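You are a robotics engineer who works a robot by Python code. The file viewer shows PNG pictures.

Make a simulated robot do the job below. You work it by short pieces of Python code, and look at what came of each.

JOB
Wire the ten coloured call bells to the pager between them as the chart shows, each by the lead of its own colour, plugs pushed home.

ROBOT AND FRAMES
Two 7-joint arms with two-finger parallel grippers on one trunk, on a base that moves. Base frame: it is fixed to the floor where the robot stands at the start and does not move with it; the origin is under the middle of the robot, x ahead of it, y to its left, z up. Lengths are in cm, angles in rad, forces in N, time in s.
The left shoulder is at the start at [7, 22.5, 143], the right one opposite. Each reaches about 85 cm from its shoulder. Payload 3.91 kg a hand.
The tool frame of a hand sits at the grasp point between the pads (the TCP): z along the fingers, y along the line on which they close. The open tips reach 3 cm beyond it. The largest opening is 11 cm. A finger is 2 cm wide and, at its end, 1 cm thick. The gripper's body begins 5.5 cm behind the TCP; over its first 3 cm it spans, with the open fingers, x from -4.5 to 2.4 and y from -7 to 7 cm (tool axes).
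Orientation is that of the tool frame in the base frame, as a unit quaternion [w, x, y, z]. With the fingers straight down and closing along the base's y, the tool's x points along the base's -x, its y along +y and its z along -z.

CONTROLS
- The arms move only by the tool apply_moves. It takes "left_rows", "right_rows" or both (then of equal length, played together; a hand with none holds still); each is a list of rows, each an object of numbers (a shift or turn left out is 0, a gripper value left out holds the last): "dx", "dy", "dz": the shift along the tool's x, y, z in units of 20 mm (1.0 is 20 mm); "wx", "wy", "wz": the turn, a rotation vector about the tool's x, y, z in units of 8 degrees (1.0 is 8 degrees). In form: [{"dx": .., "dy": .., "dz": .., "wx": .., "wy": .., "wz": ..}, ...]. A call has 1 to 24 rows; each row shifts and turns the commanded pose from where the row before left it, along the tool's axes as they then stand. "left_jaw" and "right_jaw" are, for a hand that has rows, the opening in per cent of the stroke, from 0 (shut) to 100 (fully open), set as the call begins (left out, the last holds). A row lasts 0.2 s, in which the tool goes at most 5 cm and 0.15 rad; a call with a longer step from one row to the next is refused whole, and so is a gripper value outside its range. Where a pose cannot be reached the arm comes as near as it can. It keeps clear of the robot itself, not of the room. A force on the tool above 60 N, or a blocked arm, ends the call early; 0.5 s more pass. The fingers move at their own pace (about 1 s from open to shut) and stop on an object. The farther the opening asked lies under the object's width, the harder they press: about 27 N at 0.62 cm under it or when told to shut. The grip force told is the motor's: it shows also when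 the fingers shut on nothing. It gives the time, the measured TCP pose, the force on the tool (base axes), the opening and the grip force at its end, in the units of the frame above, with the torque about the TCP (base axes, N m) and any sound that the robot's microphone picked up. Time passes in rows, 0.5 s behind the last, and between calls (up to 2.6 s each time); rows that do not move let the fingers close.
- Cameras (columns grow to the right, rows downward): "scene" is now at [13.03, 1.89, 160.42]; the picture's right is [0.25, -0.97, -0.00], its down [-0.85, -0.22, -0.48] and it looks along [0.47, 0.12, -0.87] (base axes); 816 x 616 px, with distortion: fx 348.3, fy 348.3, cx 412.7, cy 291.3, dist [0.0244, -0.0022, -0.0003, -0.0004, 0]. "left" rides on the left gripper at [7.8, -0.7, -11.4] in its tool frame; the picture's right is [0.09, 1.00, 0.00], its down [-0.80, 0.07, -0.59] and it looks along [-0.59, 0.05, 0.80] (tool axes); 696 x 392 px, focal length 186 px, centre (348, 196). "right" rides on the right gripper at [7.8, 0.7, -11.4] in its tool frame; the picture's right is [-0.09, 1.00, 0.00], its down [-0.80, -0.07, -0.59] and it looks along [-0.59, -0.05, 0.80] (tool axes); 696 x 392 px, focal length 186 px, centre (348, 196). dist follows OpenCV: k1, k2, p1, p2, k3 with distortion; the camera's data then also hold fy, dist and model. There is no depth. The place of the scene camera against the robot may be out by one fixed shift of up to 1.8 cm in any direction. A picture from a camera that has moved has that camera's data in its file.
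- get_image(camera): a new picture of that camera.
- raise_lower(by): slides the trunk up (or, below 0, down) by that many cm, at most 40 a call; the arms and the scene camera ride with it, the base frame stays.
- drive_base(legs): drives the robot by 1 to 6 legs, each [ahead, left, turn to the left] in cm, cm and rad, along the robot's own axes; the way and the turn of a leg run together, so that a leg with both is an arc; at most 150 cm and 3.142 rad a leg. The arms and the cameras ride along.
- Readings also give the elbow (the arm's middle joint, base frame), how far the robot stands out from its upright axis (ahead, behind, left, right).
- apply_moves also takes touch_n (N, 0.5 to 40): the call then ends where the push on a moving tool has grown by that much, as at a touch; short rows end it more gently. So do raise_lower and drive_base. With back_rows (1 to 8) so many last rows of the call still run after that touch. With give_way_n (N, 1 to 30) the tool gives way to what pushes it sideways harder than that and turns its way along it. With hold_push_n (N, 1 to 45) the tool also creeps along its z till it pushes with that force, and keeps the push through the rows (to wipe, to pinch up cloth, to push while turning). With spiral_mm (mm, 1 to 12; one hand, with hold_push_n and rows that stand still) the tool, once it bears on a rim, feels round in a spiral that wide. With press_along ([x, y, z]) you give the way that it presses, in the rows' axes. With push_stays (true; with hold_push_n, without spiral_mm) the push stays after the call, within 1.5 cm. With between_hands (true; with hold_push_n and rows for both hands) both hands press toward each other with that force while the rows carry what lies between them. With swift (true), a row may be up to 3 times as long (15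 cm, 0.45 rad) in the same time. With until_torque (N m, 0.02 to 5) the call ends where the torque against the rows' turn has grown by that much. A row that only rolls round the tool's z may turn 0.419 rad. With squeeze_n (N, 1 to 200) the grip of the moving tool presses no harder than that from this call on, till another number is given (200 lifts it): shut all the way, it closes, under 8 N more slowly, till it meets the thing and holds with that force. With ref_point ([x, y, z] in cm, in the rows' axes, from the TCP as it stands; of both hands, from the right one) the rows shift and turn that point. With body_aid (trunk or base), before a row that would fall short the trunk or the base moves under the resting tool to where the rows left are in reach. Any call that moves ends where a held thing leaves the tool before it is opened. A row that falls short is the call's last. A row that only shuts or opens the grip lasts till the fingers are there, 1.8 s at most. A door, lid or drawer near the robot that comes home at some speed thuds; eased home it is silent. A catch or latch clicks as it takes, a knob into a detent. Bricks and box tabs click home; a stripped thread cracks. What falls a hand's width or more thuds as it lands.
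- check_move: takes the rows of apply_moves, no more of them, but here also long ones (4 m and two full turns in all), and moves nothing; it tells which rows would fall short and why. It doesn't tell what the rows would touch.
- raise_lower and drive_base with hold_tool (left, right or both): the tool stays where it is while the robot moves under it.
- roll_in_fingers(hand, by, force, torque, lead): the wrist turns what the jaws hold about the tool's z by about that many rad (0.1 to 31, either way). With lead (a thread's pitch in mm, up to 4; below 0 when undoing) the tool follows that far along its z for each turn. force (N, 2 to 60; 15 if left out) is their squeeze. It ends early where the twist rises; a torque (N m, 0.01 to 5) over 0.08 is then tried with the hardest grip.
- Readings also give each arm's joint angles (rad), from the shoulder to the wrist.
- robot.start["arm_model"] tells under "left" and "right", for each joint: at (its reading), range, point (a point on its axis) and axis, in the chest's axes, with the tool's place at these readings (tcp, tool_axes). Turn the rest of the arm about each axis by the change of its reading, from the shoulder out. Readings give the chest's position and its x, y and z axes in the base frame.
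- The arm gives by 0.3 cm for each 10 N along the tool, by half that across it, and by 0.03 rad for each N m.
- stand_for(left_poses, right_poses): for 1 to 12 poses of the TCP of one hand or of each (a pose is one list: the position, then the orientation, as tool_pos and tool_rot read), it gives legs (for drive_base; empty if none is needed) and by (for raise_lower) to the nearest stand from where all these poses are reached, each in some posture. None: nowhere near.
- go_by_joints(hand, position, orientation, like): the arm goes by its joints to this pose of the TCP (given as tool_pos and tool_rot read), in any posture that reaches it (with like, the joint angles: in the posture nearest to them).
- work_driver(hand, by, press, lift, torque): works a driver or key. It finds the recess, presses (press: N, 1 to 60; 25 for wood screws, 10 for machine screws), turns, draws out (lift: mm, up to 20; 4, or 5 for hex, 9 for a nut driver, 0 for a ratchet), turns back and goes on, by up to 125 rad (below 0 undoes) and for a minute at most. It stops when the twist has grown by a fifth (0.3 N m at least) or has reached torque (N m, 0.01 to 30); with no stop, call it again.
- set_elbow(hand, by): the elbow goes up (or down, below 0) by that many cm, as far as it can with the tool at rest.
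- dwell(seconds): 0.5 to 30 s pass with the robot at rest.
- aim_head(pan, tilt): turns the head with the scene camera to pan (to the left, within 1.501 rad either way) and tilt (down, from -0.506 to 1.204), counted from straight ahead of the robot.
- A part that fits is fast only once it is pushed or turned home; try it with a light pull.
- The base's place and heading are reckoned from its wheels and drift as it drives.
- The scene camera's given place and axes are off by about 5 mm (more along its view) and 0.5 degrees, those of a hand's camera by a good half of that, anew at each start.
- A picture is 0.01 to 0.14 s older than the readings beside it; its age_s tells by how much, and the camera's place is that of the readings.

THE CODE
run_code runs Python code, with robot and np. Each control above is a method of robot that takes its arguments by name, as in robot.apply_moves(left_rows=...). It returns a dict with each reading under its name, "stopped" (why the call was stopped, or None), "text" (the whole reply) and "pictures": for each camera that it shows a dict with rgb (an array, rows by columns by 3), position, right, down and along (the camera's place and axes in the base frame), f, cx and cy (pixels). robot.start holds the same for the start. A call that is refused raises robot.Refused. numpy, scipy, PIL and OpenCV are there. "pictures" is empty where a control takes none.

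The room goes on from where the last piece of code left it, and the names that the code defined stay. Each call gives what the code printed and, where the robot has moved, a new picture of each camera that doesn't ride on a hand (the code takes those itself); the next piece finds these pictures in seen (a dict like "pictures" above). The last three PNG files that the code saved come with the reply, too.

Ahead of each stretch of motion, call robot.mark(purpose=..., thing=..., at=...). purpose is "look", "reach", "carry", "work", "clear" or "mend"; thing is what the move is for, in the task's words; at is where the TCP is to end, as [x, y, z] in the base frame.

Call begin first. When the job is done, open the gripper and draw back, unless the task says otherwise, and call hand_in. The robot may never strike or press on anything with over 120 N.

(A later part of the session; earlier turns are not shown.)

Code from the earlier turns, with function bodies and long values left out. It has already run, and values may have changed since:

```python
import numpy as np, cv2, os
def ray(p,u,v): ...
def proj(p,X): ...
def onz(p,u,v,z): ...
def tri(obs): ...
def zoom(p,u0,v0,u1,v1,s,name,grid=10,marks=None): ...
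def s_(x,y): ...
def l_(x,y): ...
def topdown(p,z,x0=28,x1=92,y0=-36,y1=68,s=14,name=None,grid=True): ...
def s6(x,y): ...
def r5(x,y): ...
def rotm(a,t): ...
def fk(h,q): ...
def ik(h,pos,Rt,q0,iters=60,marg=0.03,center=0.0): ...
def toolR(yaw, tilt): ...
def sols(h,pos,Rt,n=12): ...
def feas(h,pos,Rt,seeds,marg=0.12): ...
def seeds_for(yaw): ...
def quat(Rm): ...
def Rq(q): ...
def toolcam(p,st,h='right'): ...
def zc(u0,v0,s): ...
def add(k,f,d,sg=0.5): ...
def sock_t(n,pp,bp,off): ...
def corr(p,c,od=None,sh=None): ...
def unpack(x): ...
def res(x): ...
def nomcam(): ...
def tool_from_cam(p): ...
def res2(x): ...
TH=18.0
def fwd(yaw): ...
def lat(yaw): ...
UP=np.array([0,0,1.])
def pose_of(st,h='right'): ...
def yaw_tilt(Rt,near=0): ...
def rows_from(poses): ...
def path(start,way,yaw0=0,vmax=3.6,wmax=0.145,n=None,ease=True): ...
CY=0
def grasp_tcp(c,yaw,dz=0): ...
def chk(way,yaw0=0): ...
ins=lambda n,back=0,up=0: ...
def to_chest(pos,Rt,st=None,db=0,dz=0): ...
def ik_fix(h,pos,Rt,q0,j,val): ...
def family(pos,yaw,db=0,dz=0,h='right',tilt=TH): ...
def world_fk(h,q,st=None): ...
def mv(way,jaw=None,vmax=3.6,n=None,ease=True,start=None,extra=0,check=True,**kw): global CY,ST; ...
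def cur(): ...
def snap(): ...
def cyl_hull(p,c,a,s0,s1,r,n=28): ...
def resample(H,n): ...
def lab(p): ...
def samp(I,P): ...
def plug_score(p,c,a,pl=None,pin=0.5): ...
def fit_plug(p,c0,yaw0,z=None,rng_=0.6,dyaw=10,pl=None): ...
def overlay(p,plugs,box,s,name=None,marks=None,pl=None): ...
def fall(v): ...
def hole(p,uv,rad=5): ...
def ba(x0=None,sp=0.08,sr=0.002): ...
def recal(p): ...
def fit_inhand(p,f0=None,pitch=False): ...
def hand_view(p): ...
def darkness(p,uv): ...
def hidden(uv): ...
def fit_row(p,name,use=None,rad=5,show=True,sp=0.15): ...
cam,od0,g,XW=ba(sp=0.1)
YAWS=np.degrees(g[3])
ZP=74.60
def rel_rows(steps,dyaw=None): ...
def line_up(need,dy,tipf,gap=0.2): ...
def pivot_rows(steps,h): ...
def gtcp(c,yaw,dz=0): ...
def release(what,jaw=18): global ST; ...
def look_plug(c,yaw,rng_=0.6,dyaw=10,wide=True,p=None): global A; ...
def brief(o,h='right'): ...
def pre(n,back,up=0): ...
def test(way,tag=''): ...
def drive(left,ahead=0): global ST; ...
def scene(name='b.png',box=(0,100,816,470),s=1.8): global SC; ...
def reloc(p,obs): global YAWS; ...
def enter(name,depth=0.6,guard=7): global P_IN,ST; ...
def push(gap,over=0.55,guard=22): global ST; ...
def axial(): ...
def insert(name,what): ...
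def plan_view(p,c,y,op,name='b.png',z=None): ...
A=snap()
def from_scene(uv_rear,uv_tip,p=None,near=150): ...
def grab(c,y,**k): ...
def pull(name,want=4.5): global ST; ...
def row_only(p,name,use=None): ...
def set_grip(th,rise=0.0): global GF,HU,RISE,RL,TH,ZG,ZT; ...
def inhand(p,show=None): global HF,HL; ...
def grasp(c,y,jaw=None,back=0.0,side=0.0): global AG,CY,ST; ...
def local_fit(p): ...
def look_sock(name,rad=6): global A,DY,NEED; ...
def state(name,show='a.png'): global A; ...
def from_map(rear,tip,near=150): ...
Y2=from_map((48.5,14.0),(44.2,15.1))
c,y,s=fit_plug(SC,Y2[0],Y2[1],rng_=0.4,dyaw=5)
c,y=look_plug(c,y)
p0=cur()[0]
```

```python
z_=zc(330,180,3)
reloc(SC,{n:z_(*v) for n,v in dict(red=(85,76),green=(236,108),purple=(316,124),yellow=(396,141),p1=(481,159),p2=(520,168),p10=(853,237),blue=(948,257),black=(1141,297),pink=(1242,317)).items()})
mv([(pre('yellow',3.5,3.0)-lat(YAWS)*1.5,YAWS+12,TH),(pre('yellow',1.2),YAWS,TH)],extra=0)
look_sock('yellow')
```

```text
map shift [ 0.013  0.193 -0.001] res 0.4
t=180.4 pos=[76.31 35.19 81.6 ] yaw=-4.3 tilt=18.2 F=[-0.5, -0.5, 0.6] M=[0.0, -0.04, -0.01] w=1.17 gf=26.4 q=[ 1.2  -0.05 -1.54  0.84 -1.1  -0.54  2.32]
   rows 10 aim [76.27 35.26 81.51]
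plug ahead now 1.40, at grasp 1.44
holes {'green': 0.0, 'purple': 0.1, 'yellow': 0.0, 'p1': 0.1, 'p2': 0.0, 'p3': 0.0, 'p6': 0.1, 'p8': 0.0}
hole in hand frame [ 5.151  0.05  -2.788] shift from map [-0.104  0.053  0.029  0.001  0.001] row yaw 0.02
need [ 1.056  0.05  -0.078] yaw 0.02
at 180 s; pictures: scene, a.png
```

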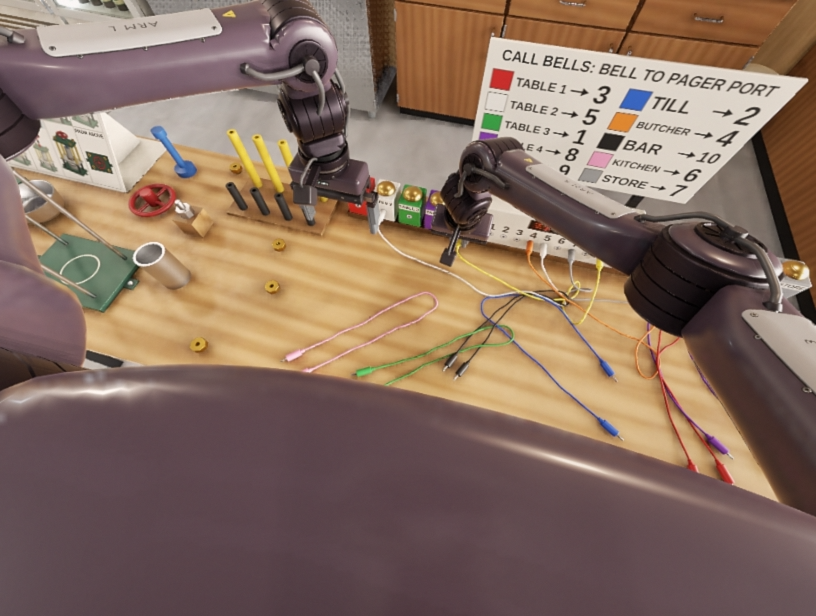

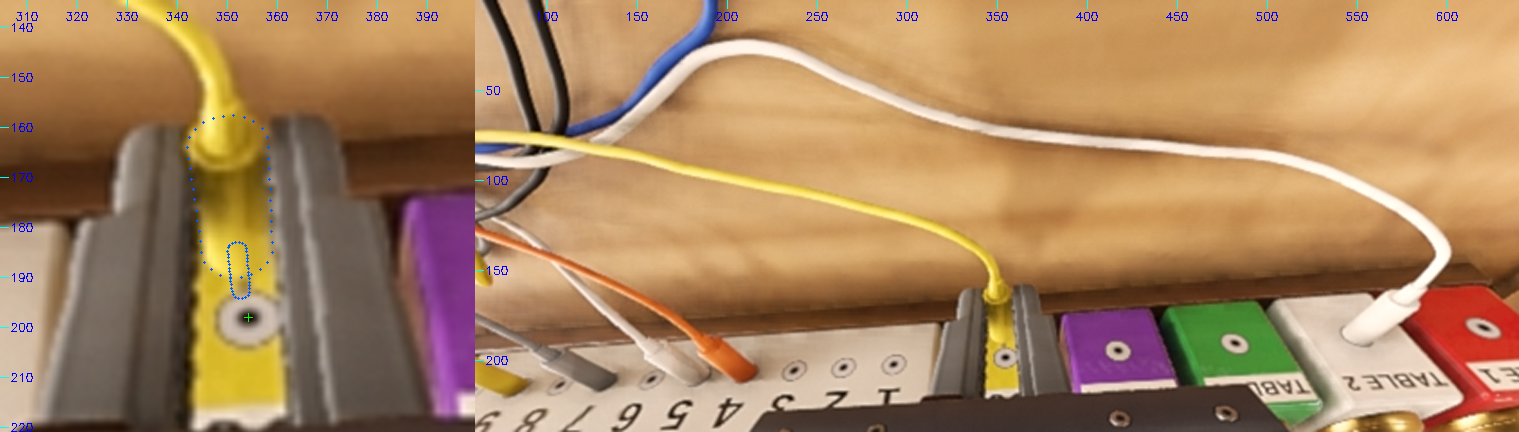

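```python
insert('yellow','yellow plug in the yellow bell')
scene(None); topdown(SC,ZP-0.3,38,80,-28,66,s=15,name='b.png');
```

```text
t=182.5 pos=[77.89 35.09 81.51] yaw=-4.3 tilt=18.3 F=[-3.15, -2.18, 2.94] M=[-0.02, -0.03, -0.04] w=1.19 gf=26.8 q=[ 1.21 -0.11 -1.54  0.7  -1.07 -0.5   2.24]
socket [ 3.479  0.02  -2.667] gap 0.73 (plug moved -0.00)
t=184.3 pos=[78.86 35.14 81.48] yaw=-4.0 tilt=17.4 F=[-14.07, -2.32, 3.38] M=[-0.07, 0.21, -0.08] w=1.19 gf=27.7 q=[ 1.22 -0.16 -1.53  0.59 -1.07 -0.46  2.18]
   >> heard: snap
socket [ 2.738  0.005 -2.678] gap -0.02 (plug moved -0.04)
t=185.4 pos=[78.81 35.14 81.43] yaw=-4.3 tilt=18.3 F=[4.23, -0.71, -0.32] M=[-0.02, -0.06, 0.0] w=1.19 gf=27.1 q=[ 1.21 -0.12 -1.53  0.67 -1.06 -0.49  2.22]
pull 4.3 N
socket [ 2.746  0.006 -2.673] gap -0.01 (plug moved -0.04)
HOME yellow
at 185 s; pictures: scene, a.png, b.png
```

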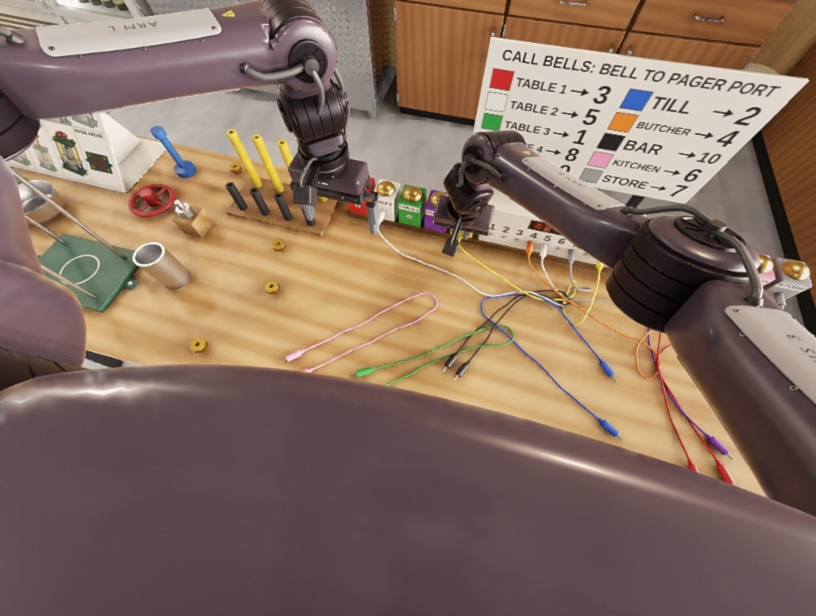

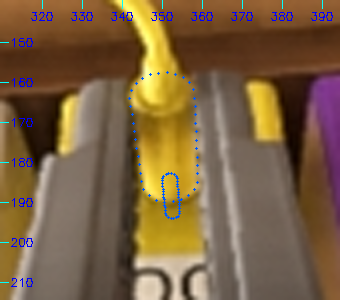

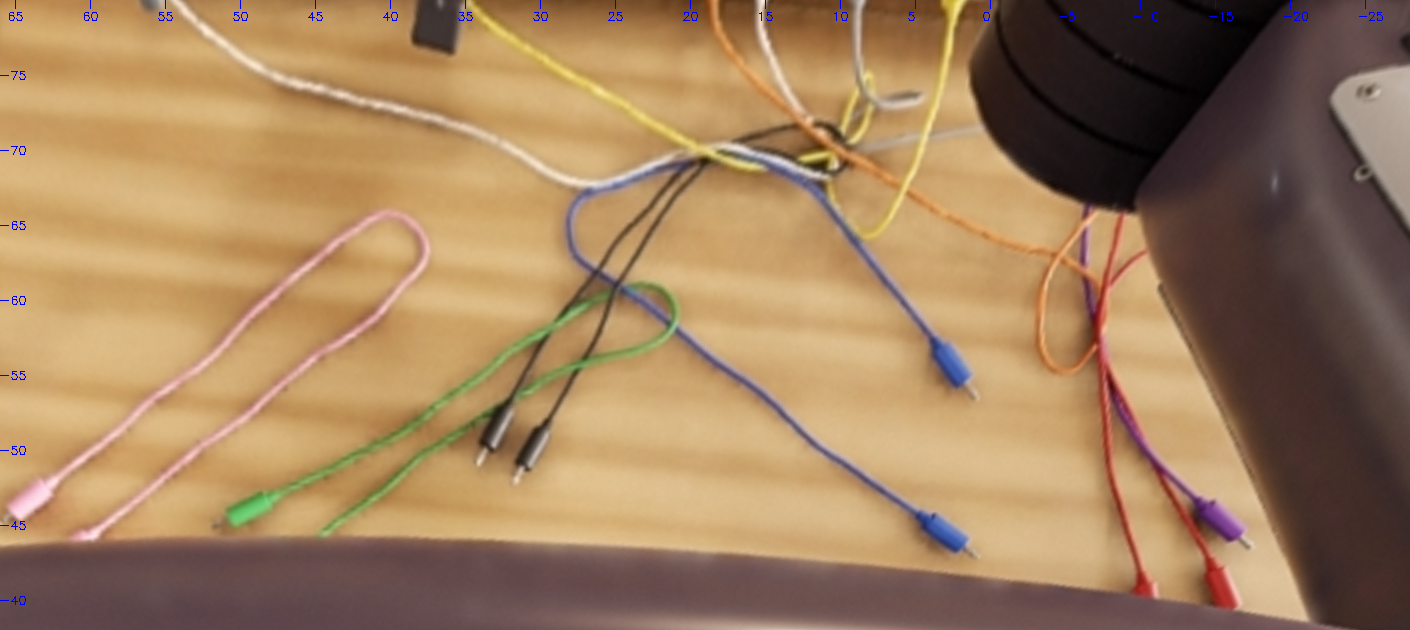

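```python
release('yellow plug in the yellow bell')
robot.mark(purpose='look',thing='crossings of the red, purple and orange leads',at=[61,-3,85])
p0=cur()[0]
mv([(p0+UP*4-fwd(YAWS)*1.0,YAWS,TH),(np.array([69,16,89.]),10,14),(np.array([62,-2,85.]),30,8)],jaw=22)
A=snap(); zoom(A,150,0,560,200,3.5,'a.png',grid=20)
topdown(A,ZP-0.3,48,76,-20,6,s=36,name='b.png'); AB=A
scene('c.png',(400,230,660,400),5);
```

```text
t=187.6 pos=[78.59 35.05 81.48] yaw=-4.0 tilt=18.2 F=[-0.04, 0.3, 0.15] M=[-0.02, -0.03, -0.04] w=1.97 gf=0.1 q=[ 1.21 -0.12 -1.53  0.67 -1.07 -0.49  2.21]
t=191.6 pos=[61.72 -1.9  84.82] yaw=29.7 tilt=8.2 F=[1.2, -0.3, 1.0] M=[0.02, 0.0, -0.01] w=2.49 gf=0.1 q=[ 1.19  1.16 -1.51  1.68 -1.15 -0.16  1.45]
   rows 14 aim [62. -2. 85.]
at 192 s; pictures: scene, a.png, b.png, c.png
```

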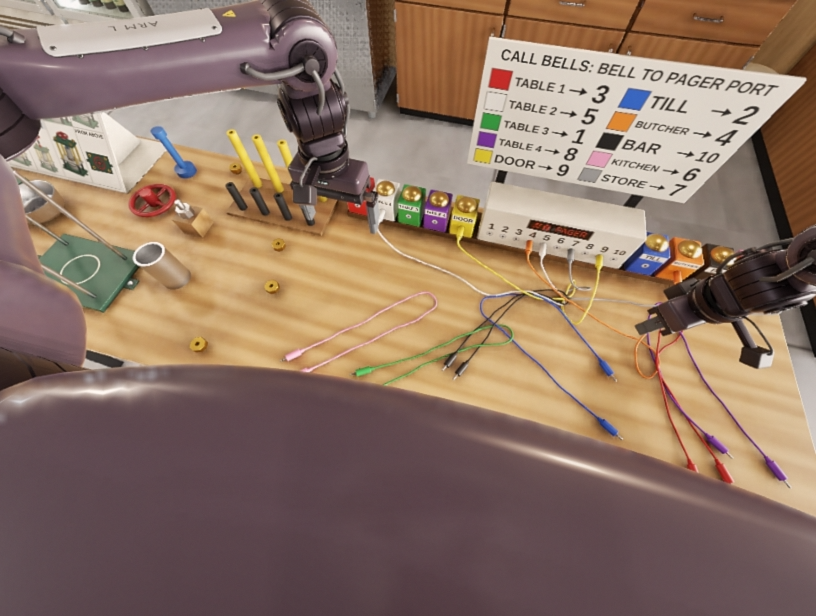

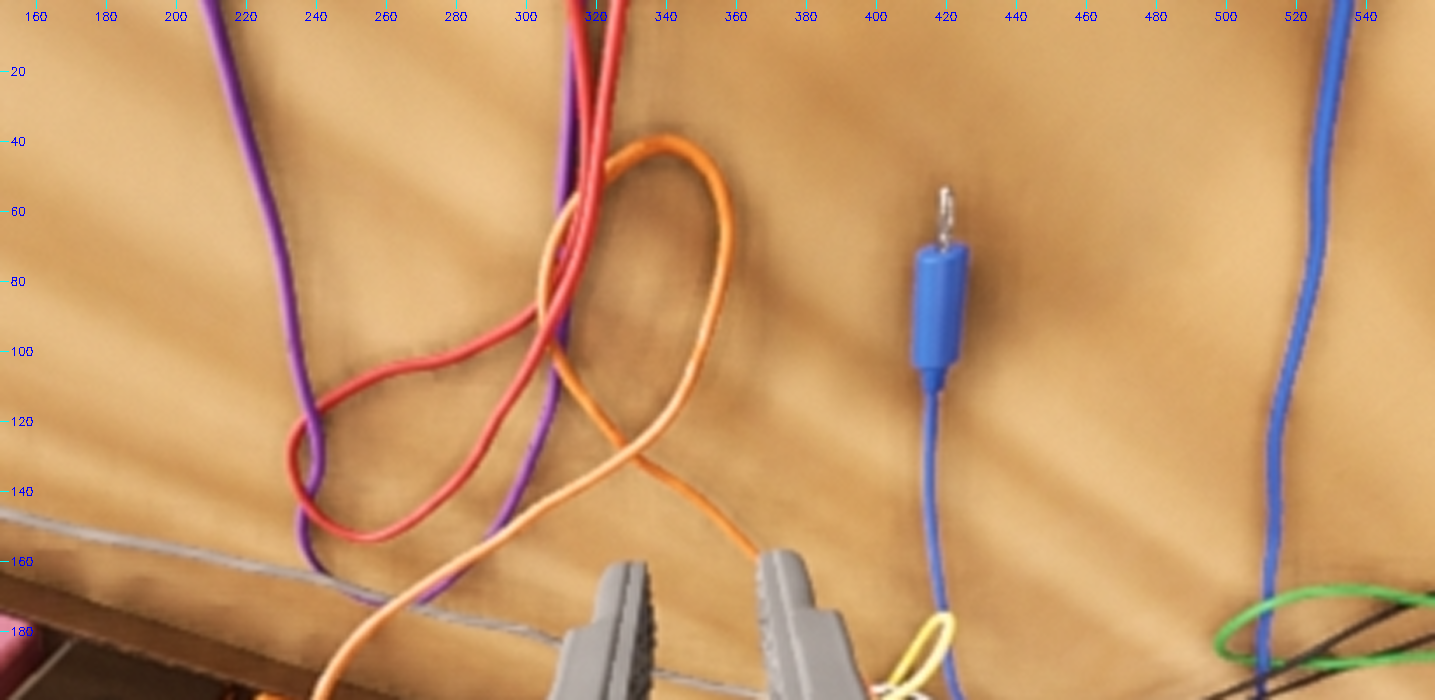

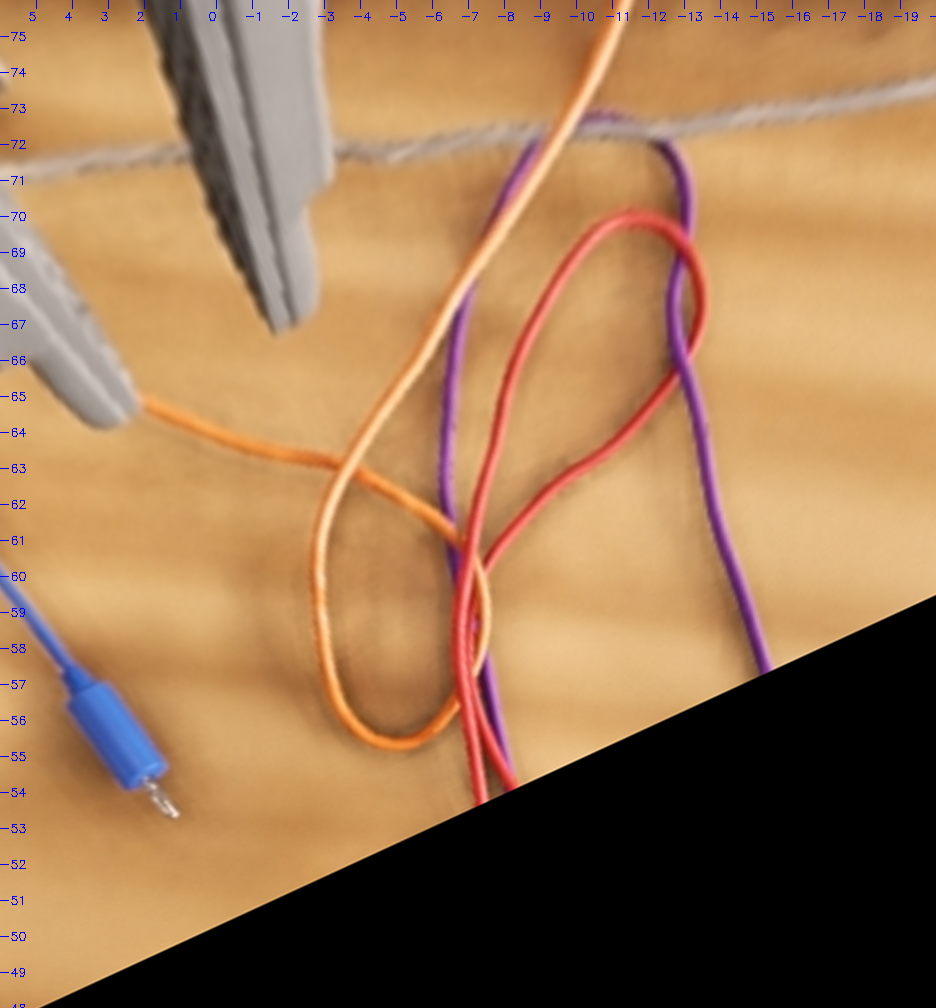

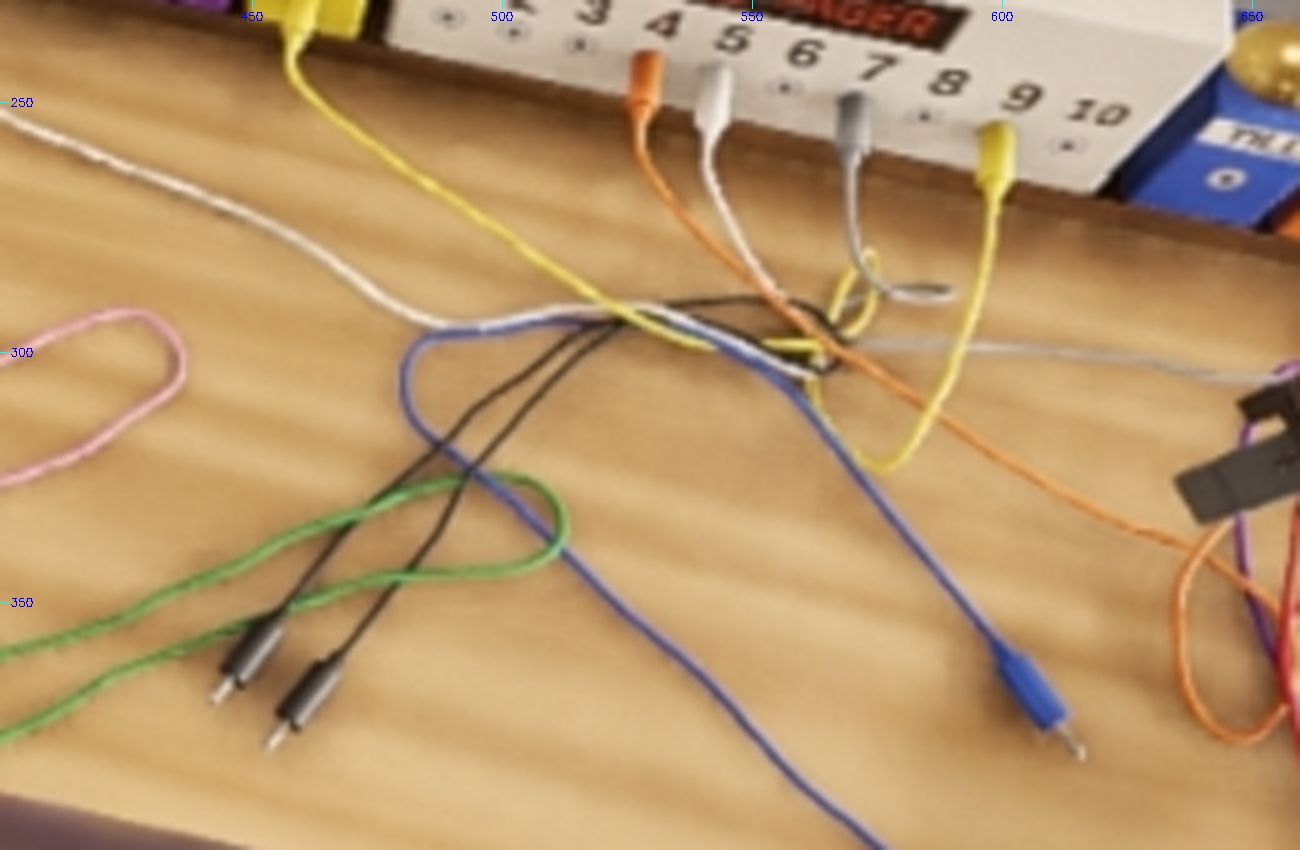

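```python
c,y,s=fit_plug(AB,(55.6,2.6),213,rng_=0.6,dyaw=10); print(c,y,s)
robot.mark(purpose='reach',thing='blue lead, first plug',at=gtcp(c,y).tolist())
mv([(np.array([59.5,1.5,84.5]),120,13),(gtcp(c,y,4.5),y,TH)],jaw=22)
c,y=look_plug(c,y); plan_view(A,c,y,2.4)
```

```text
[55.49   2.582 74.6  ] 214.79534341928485 6.053314208984375
t=197.5 pos=[56.26  3.22 81.75] yaw=215.0 tilt=18.2 F=[0.3, 0.1, -0.1] M=[-0.02, -0.02, 0.04] w=2.49 gf=0.1 q=[ 1.56  0.7  -2.16  1.58 -1.28  0.04 -1.37]
   rows 24 aim [56.39  3.21 81.7 ]
plug [55.365  2.521 74.6  ] 216.5 score 5.71
at 198 s; pictures: scene, a.png, b.png
```

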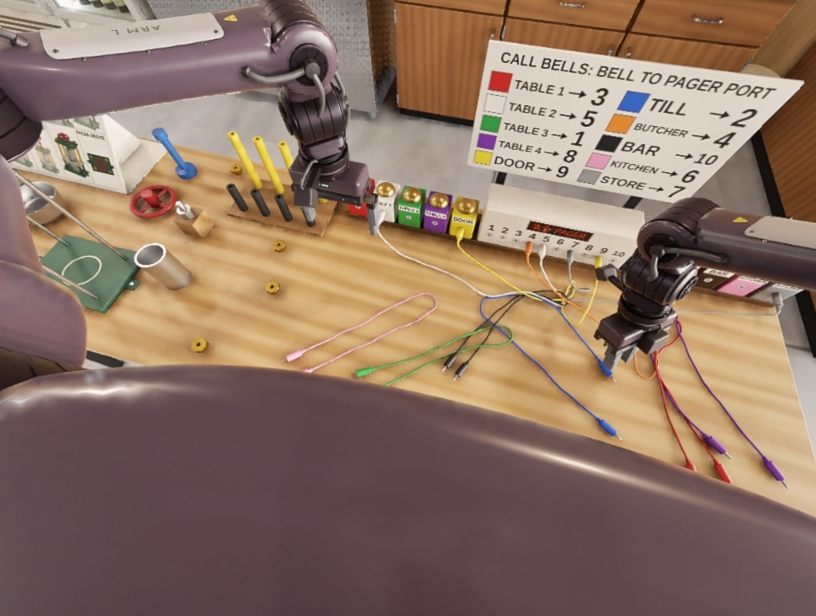

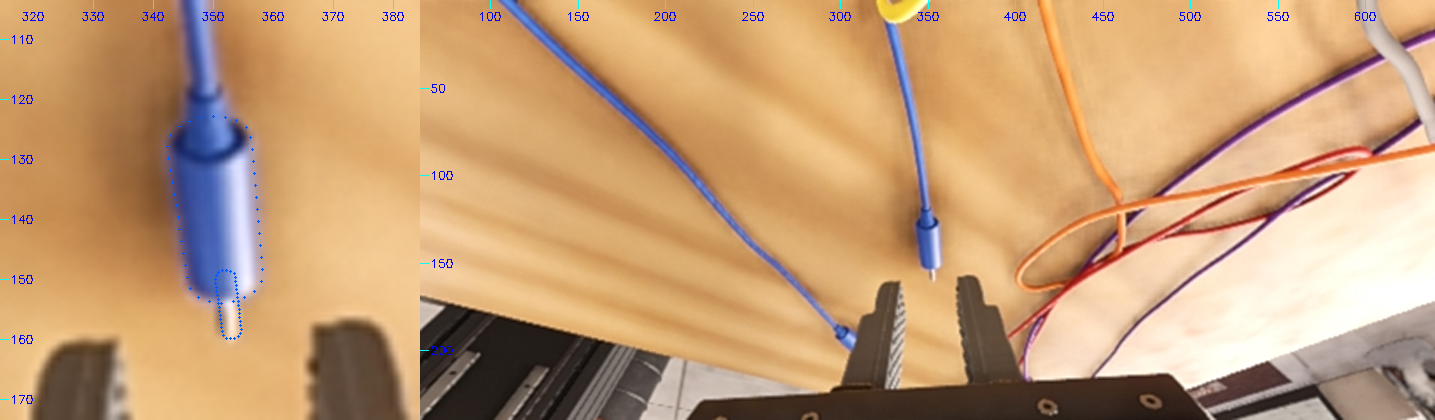

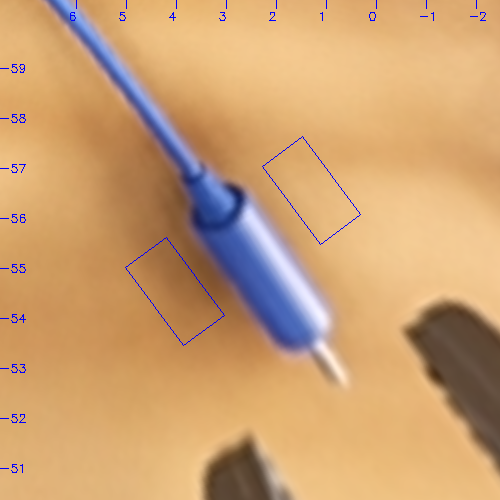

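```python
grab(c,y)
robot.mark(purpose='carry',thing='blue plug to the blue bell (TILL)',at=pre('blue',-1.3).tolist())
p0=cur()[0]
mv([(p0+[0.8,0.5,5.5],CY-15,TH),(np.array([63,2,89.]),105,TH),(pre('blue',2.5,4.0),YAWS+8,TH),(pre('blue',1.2),YAWS,TH)])
look_sock('blue')
```

```text
t=200.9 pos=[56.29  3.09 77.24] yaw=216.1 tilt=18.3 F=[-0.1, -0.3, 0.2] M=[0.01, -0.02, 0.03] w=2.49 gf=0.0 q=[ 1.46  0.64 -2.18  1.48 -1.2   0.01 -1.41]
   >> stopped in row 11 (right hand): the force on the tool changed by as much as was asked; the commanded pose now lies on the row's line, as far along as 
z 77.22 between fingers [ 1.005  0.033 -2.6  ] 0.4 5.22
t=201.6 pos=[56.28  3.12 77.23] yaw=216.2 tilt=18.5 F=[-0.12, 0.2, 0.66] M=[0.0, 0.0, -0.01] w=1.17 gf=27.1 q=[ 1.46  0.64 -2.18  1.47 -1.2   0.02 -1.41]
in hand [ 1.202  0.012 -2.71 ] -0.2 4.66
t=208.1 pos=[73.46 -4.6  81.36] yaw=-3.8 tilt=18.1 F=[-0.1, 0.5, -0.3] M=[0.02, 0.0, 0.0] w=1.16 gf=26.9 q=[ 1.23  0.91 -1.63  1.26 -0.88 -0.19  1.87]
   rows 28 aim [73.5  -4.63 81.51]
plug ahead now 1.20, at grasp 1.20
holes {'p6': 0.1, 'p8': 0.0, 'p10': 0.1, 'blue': 0.0, 'black': 0.1, 'pink': 0.0}
hole in hand frame [ 5.017 -0.081 -2.478] shift from map [-0.127 -0.021  0.019 -0.    -0.001] row yaw -0.35
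need [ 1.165 -0.081  0.232] yaw -0.35
at 208 s; pictures: scene, a.png
```

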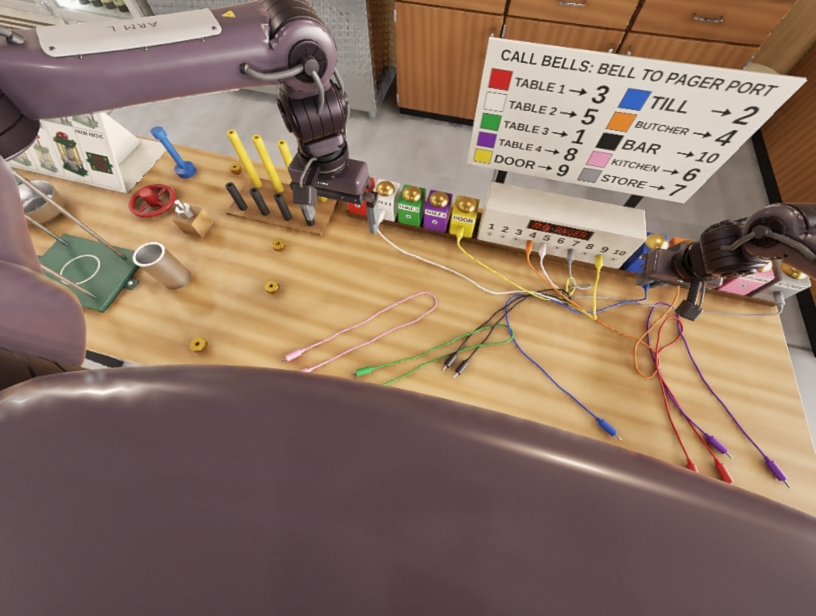

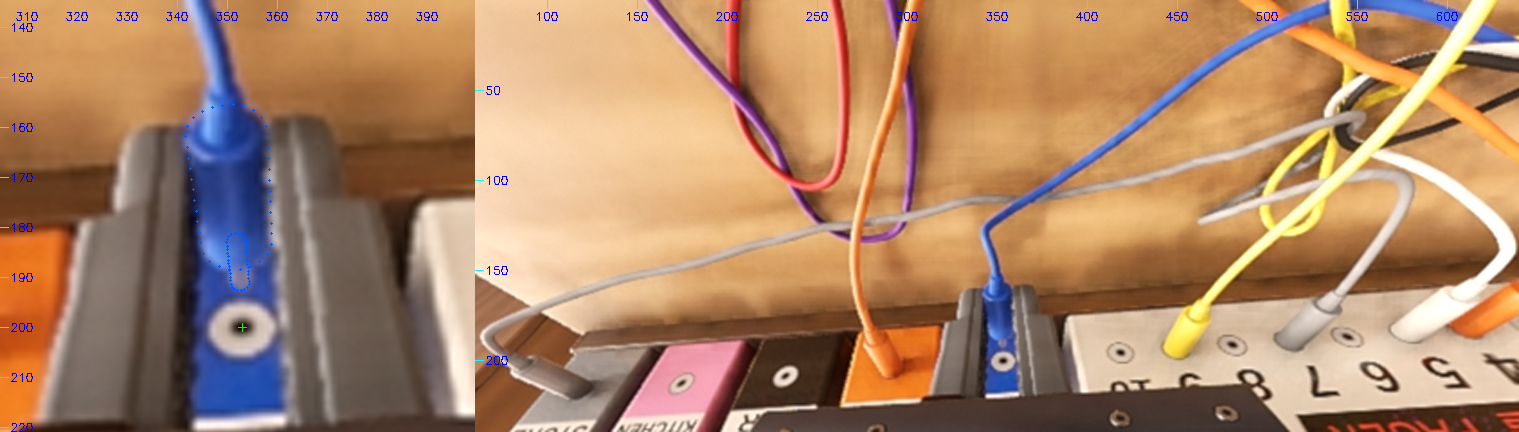

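```python
insert('blue','blue plug in the blue bell')
release('blue plug in the blue bell')
c,y=XW['Qg2'],128
robot.mark(purpose='reach',thing='green lead, first plug',at=gtcp(c,y).tolist())
p0=cur()[0]
mv([(p0+UP*4-fwd(YAWS)*1.0,YAWS+2,TH),(np.array([61,15,89.]),55,TH)],jaw=22)
drive(12.5)
scene('b.png',(280,170,760,440),3)
print({n:proj(SC,XW[n]).round(1) for n in ('red','green','purple','p1','p2','p3','p8','p10','black','pink')})
```

```text
t=210.2 pos=[75.19 -4.78 81.57] yaw=-4.1 tilt=17.5 F=[-4.85, 2.79, -1.4] M=[0.03, 0.18, 0.04] w=1.16 gf=26.6 q=[ 1.24  0.85 -1.62  1.16 -0.91 -0.16  1.84]
socket [ 3.424  0.005 -2.714] gap 0.87 (plug moved -0.00)
t=212.2 pos=[76.11 -4.84 81.6 ] yaw=-4.1 tilt=17.0 F=[-14.96, 2.52, 1.44] M=[0.07, 0.29, 0.05] w=1.16 gf=27.0 q=[ 1.25  0.8  -1.62  1.08 -0.92 -0.13  1.82]
   >> heard: snap
socket [ 2.526  0.001 -2.719] gap -0.04 (plug moved -0.12)
t=213.3 pos=[76.07 -4.82 81.56] yaw=-4.3 tilt=17.8 F=[1.84, -0.28, -4.97] M=[0.04, 0.09, -0.01] w=1.16 gf=27.1 q=[ 1.28  0.83 -1.67  1.15 -0.89 -0.14  1.86]
pull 1.9 N
socket [ 2.527  0.    -2.708] gap -0.02 (plug moved -0.16)
HOME blue
t=214.9 pos=[75.99 -4.89 81.8 ] yaw=-4.4 tilt=17.9 F=[1.16, -0.31, -1.59] M=[0.02, 0.0, -0.01] w=1.93 gf=0.0 q=[ 1.28  0.83 -1.67  1.14 -0.89 -0.14  1.86]
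t=217.4 pos=[60.74 14.77 88.72] yaw=55.1 tilt=18.0 F=[0.8, -0.4, 0.5] M=[-0.01, -0.01, 0.02] w=2.46 gf=0.0 q=[ 1.4   1.   -1.71  1.96 -1.03 -0.16  1.44]
   rows 10 aim [61. 15. 89.]
t=219.2 pos=[61.5  27.46 88.77] yaw=54.9 tilt=17.9 F=[0.2, 0.1, -0.3] M=[-0.02, -0.02, 0.02] w=2.46 gf=0.1 q=[ 1.4   1.   -1.71  1.96 -1.03 -0.16  1.44]
base [17.5, 47.52, -0.074] stopped None
{'red': array([408.5, 214.5]), 'green': array([461.5, 225.7]), 'purple': array([488.8, 231.5]), 'p1': array([546.1, 243.4]), 'p2': array([559.9, 246.3]), 'p3': array([573.9, 249.2]), 'p8': array([646.5, 264.2]), 'p10': array([676.8, 270.4]), 'black': array([778.7, 291.2]), 'pink': array([814.4, 298.4])}
at 219 s; pictures: scene, a.png, b.png
```

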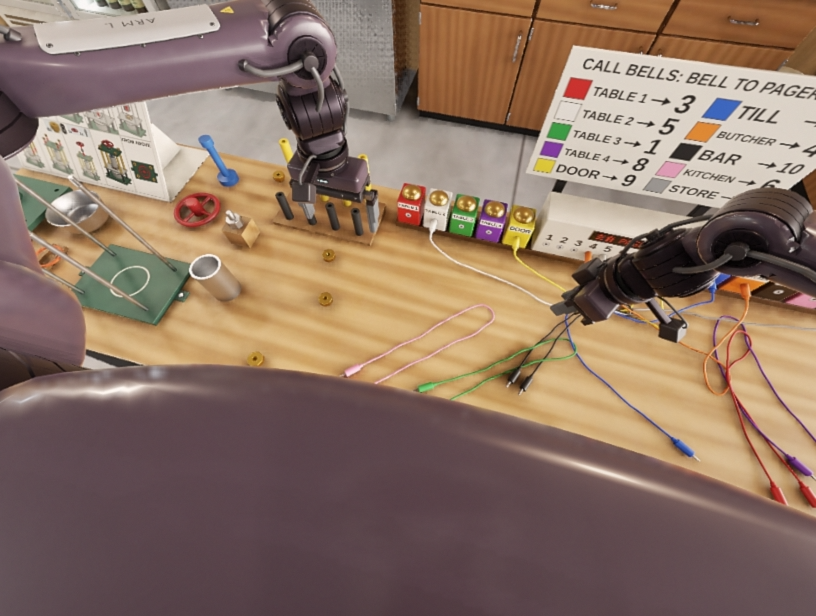

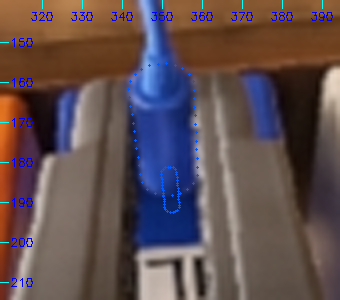

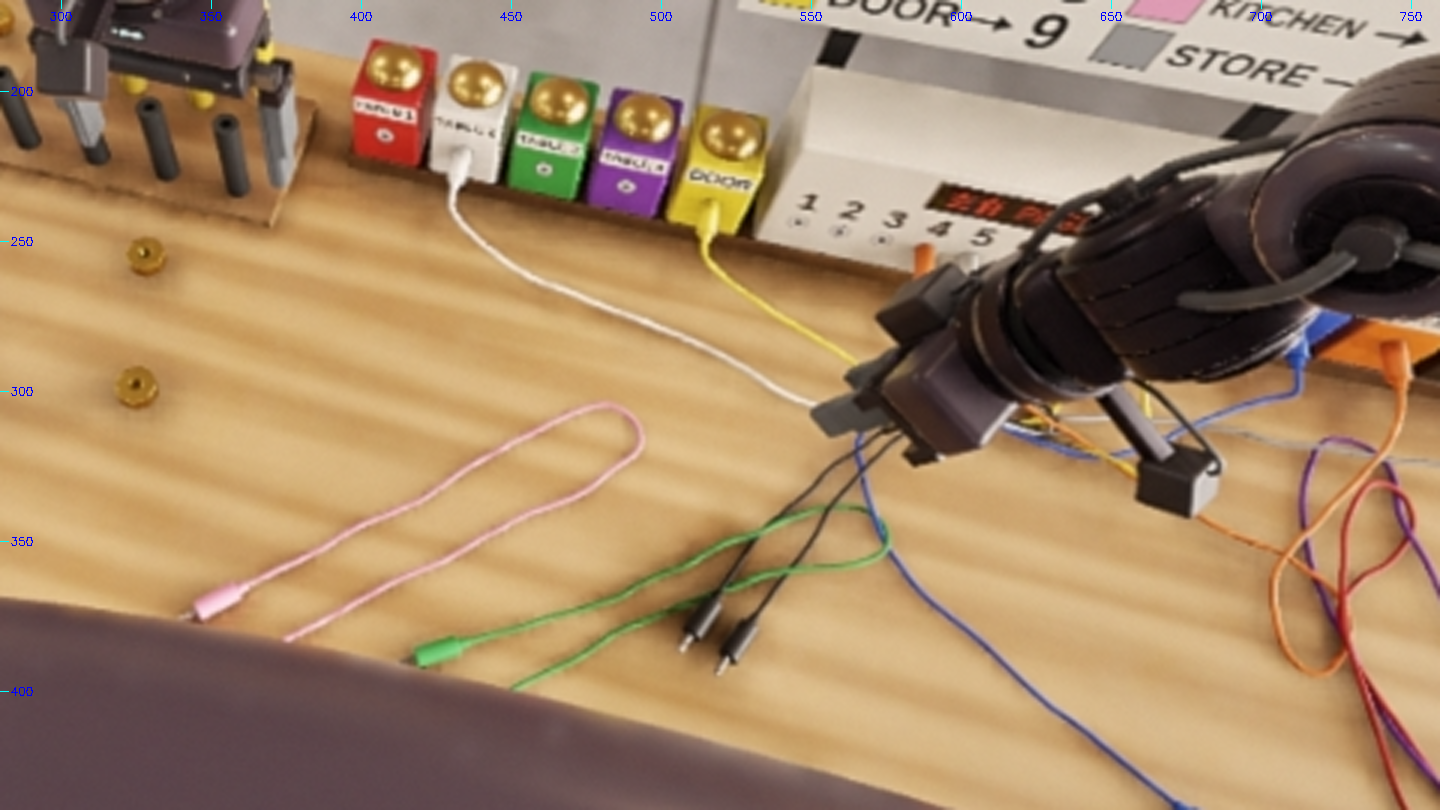

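```python
z_=zc(280,170,3)
reloc(SC,{n:z_(*v) for n,v in dict(red=(384,135),green=(544,169),purple=(626,186),p1=(797,221),p2=(839,231),p3=(880,240)).items()})
GA=from_scene(z_(462,645),z_(400,663))
c,y=XW['Qg2']+[0.3,-0.5,0],128
mv([(np.array([51,39,86.]),95,TH),(gtcp(c,y,4.5),y,TH)])
c,y=look_plug(c,y,rng_=1.0,dyaw=15); plan_view(A,c,y,2.4)
```

```text
map shift [-0.092  0.152 -0.   ] res 0.35
scene plug [45.974 49.396 74.6  ] 117.0 5.04
t=221.7 pos=[42.7  47.22 81.7 ] yaw=127.9 tilt=18.0 F=[-0.5, 0.6, -0.2] M=[0.02, 0.03, -0.02] w=2.46 gf=0.1 q=[ 1.28  0.37 -1.9   2.   -1.03 -0.22  0.8 ]
   rows 10 aim [42.58 47.22 81.7 ]
plug [41.864 47.674 74.6  ] 127.0 score 5.1
at 222 s; pictures: scene, a.png, b.png
```

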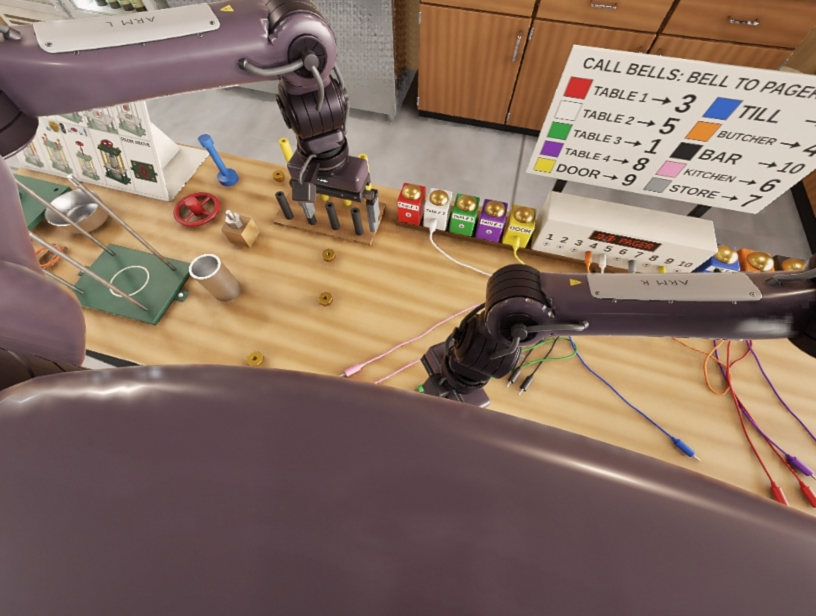

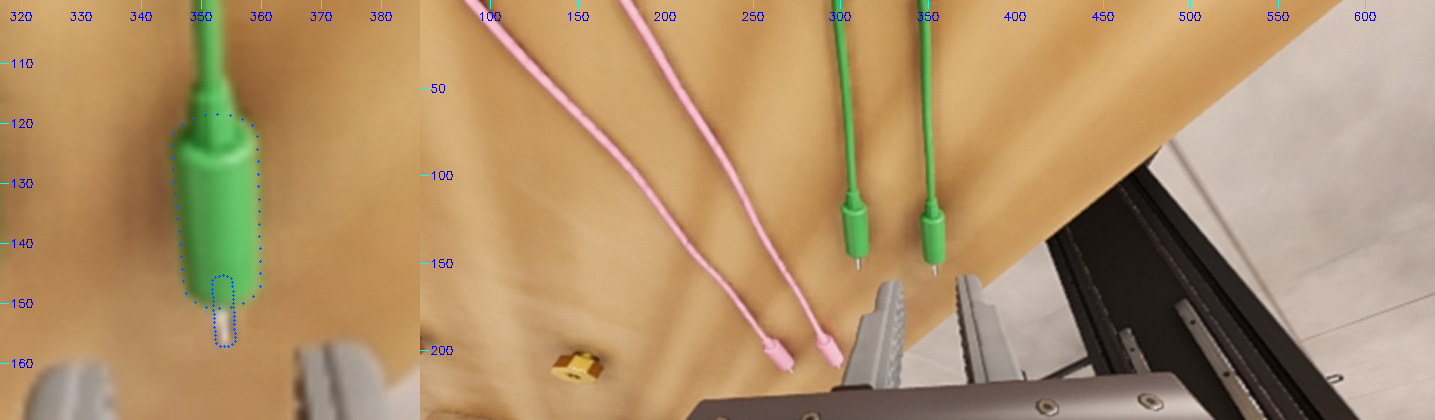

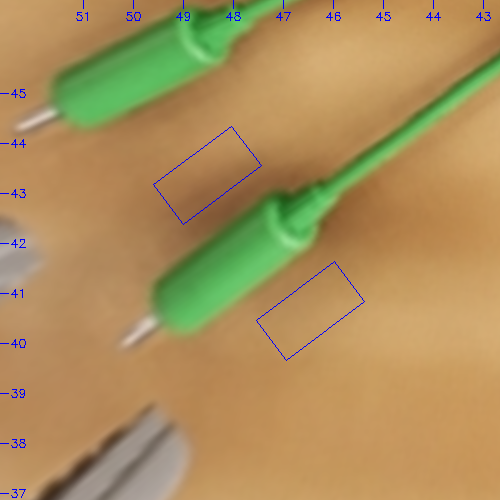

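```python
grab(c,y)
robot.mark(purpose='carry',thing='green plug to pager port 1',at=pre('p1',-1.3).tolist())
p0=cur()[0]
mv([(p0+[2.0,-2.5,7],CY-8,TH),(np.array([55,33,95.]),75,TH),(np.array([66,27,94.]),28,TH),(pre('p1',2.5,3.5),YAWS+3,TH),(pre('p1',1.2),YAWS,TH)])
look_sock('p1')
scene('b.png',(400,230,700,440),3.5);
```

```text
t=225.2 pos=[42.8  46.71 77.06] yaw=127.3 tilt=18.3 F=[0.6, -0.9, 1.8] M=[-0.02, 0.01, 0.06] w=2.47 gf=0.0 q=[ 1.19  0.38 -1.96  1.9  -0.94 -0.26  0.68]
   >> stopped in row 12 (right hand): the force on the tool changed by as much as was asked; the commanded pose now lies on the row's line, as far along as 
z 77.07 between fingers [ 1.096  0.11  -2.6  ] -0.4 4.75
t=226.0 pos=[42.62 46.7  77.13] yaw=127.3 tilt=18.3 F=[0.25, -0.69, 1.66] M=[0.01, 0.0, 0.0] w=1.17 gf=26.3 q=[ 1.19  0.38 -1.96  1.9  -0.94 -0.26  0.68]
in hand [ 1.155  0.042 -2.71 ] -0.3 4.69
t=230.5 pos=[75.8  28.79 81.44] yaw=-4.5 tilt=18.2 F=[0.4, 0.3, -0.1] M=[-0.02, 0.02, -0.03] w=1.17 gf=26.8 q=[ 1.29  0.5  -1.7   1.31 -1.01 -0.39  2.3 ]
   rows 20 aim [75.98 28.92 81.51]
plug ahead now 1.15, at grasp 1.15
holes {'green': 0.0, 'purple': 0.0, 'p1': 0.0, 'p3': 0.0, 'p6': 0.1, 'p8': 0.1, 'p10': 0.0}
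hole in hand frame [ 5.08   0.054 -2.575] shift from map [-0.142 -0.065  0.04   0.001  0.003] row yaw 0.38
need [1.275 0.054 0.135] yaw 0.38
at 230 s; pictures: scene, a.png, b.png
```

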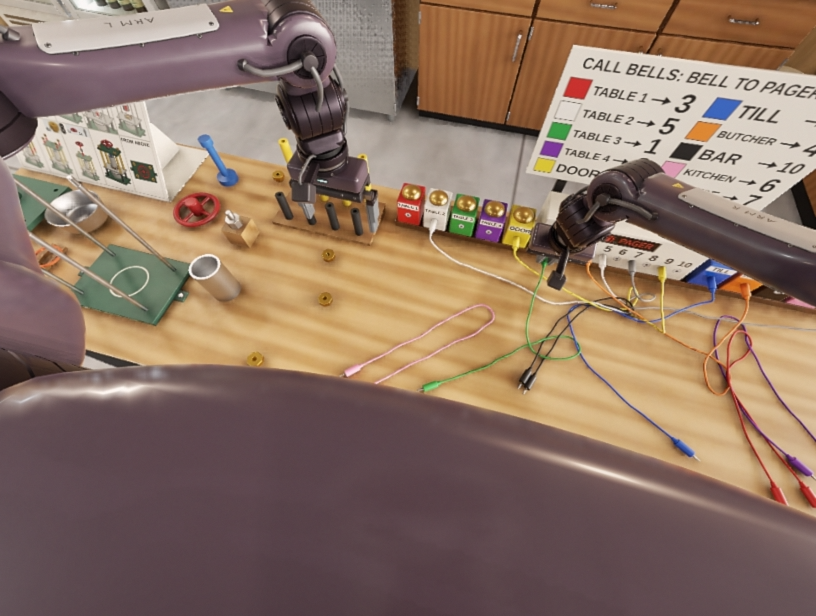

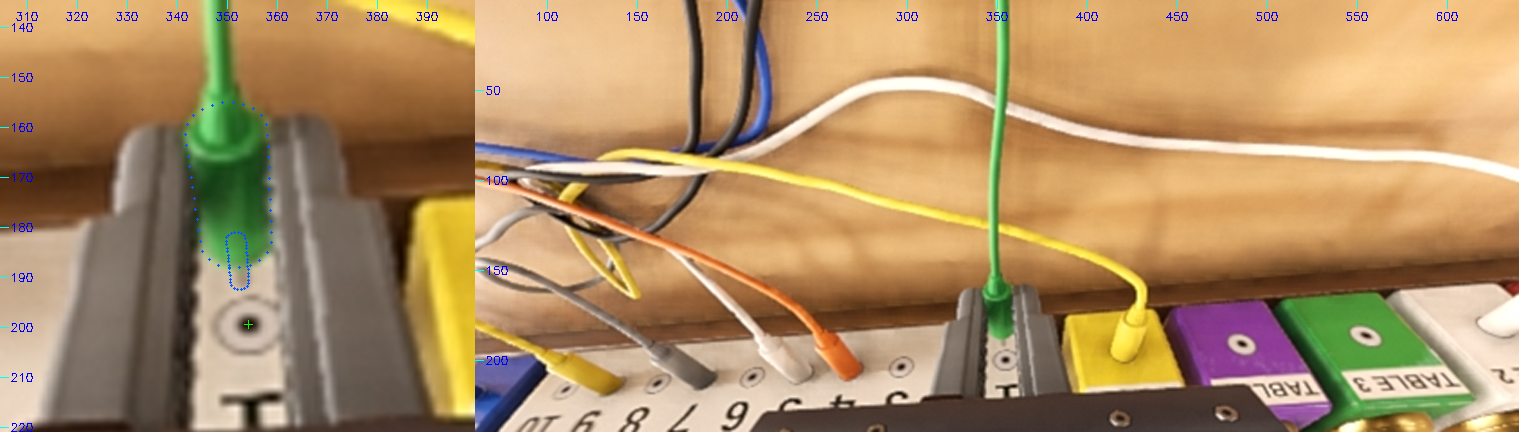

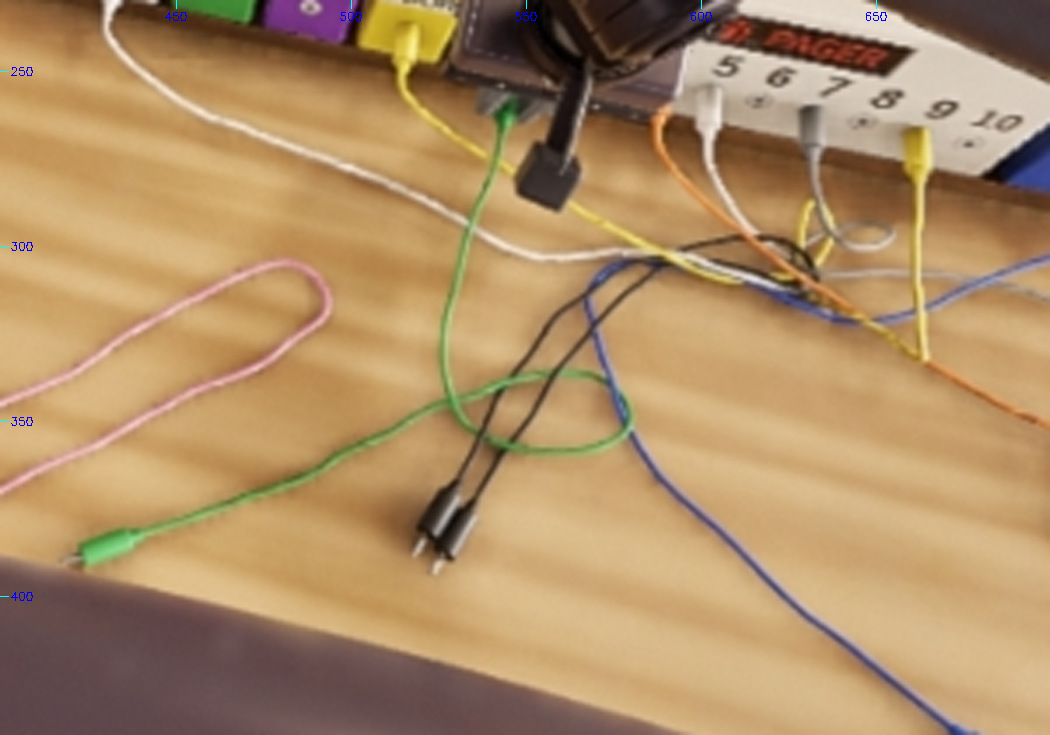

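```python
NEED[2]-=0.05
insert('p1','green plug in pager port 1')
scene(None); z_=zc(400,230,3.5); c,y=from_scene(z_(135,538),z_(65,563))
assert plug_score(SC,c,fwd(y))>4
release('green plug in port 1')
robot.mark(purpose='reach',thing='green lead, second plug',at=gtcp(c,y).tolist())
p0=cur()[0]
mv([(p0+UP*4-fwd(YAWS)*1.0,YAWS+3,TH),(np.array([60,39,89.]),60,TH),(gtcp(c,y,4.5),y,TH)],jaw=22)
c,y=look_plug(c,y); plan_view(A,c,y,2.4)
```

```text
t=232.6 pos=[77.74 28.7  81.52] yaw=-4.1 tilt=18.0 F=[-4.3, -0.75, 0.3] M=[0.01, 0.07, 0.0] w=1.17 gf=27.4 q=[ 1.3   0.45 -1.69  1.2  -1.01 -0.35  2.24]
socket [ 3.132  0.024 -2.7  ] gap 0.64 (plug moved -0.04)
t=234.4 pos=[78.44 28.63 81.69] yaw=-3.9 tilt=17.4 F=[-16.66, -0.43, 2.65] M=[-0.01, 0.24, -0.12] w=1.17 gf=26.9 q=[ 1.3   0.42 -1.69  1.13 -1.02 -0.32  2.22]
   >> heard: snap
socket [ 2.498  0.022 -2.706] gap -0.00 (plug moved -0.00)
t=235.5 pos=[78.4  28.64 81.64] yaw=-4.2 tilt=18.3 F=[5.5, -1.03, -4.45] M=[-0.03, 0.0, -0.01] w=1.17 gf=27.3 q=[ 1.29  0.45 -1.68  1.19 -1.   -0.36  2.23]
pull 5.6 N
socket [ 2.497  0.017 -2.696] gap 0.01 (plug moved 0.04)
HOME p1
scene plug [46.574 48.276 74.6  ] 122.8 4.86
t=237.8 pos=[78.38 28.76 81.53] yaw=-4.1 tilt=18.2 F=[-0.19, -0.28, -0.12] M=[0.01, -0.04, 0.01] w=1.97 gf=0.0 q=[ 1.29  0.45 -1.68  1.18 -1.   -0.34  2.22]
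t=242.4 pos=[46.91 47.21 81.77] yaw=122.7 tilt=17.8 F=[-0.1, 0.5, 0.5] M=[0.02, -0.02, 0.0] w=2.46 gf=0.1 q=[ 1.32  0.37 -1.91  1.9  -1.   -0.15  0.81]
   rows 18 aim [47.17 47.35 81.7 ]
plug [46.417 48.324 74.6  ] 123.9 score 5.18
at 242 s; pictures: scene, a.png, b.png
```

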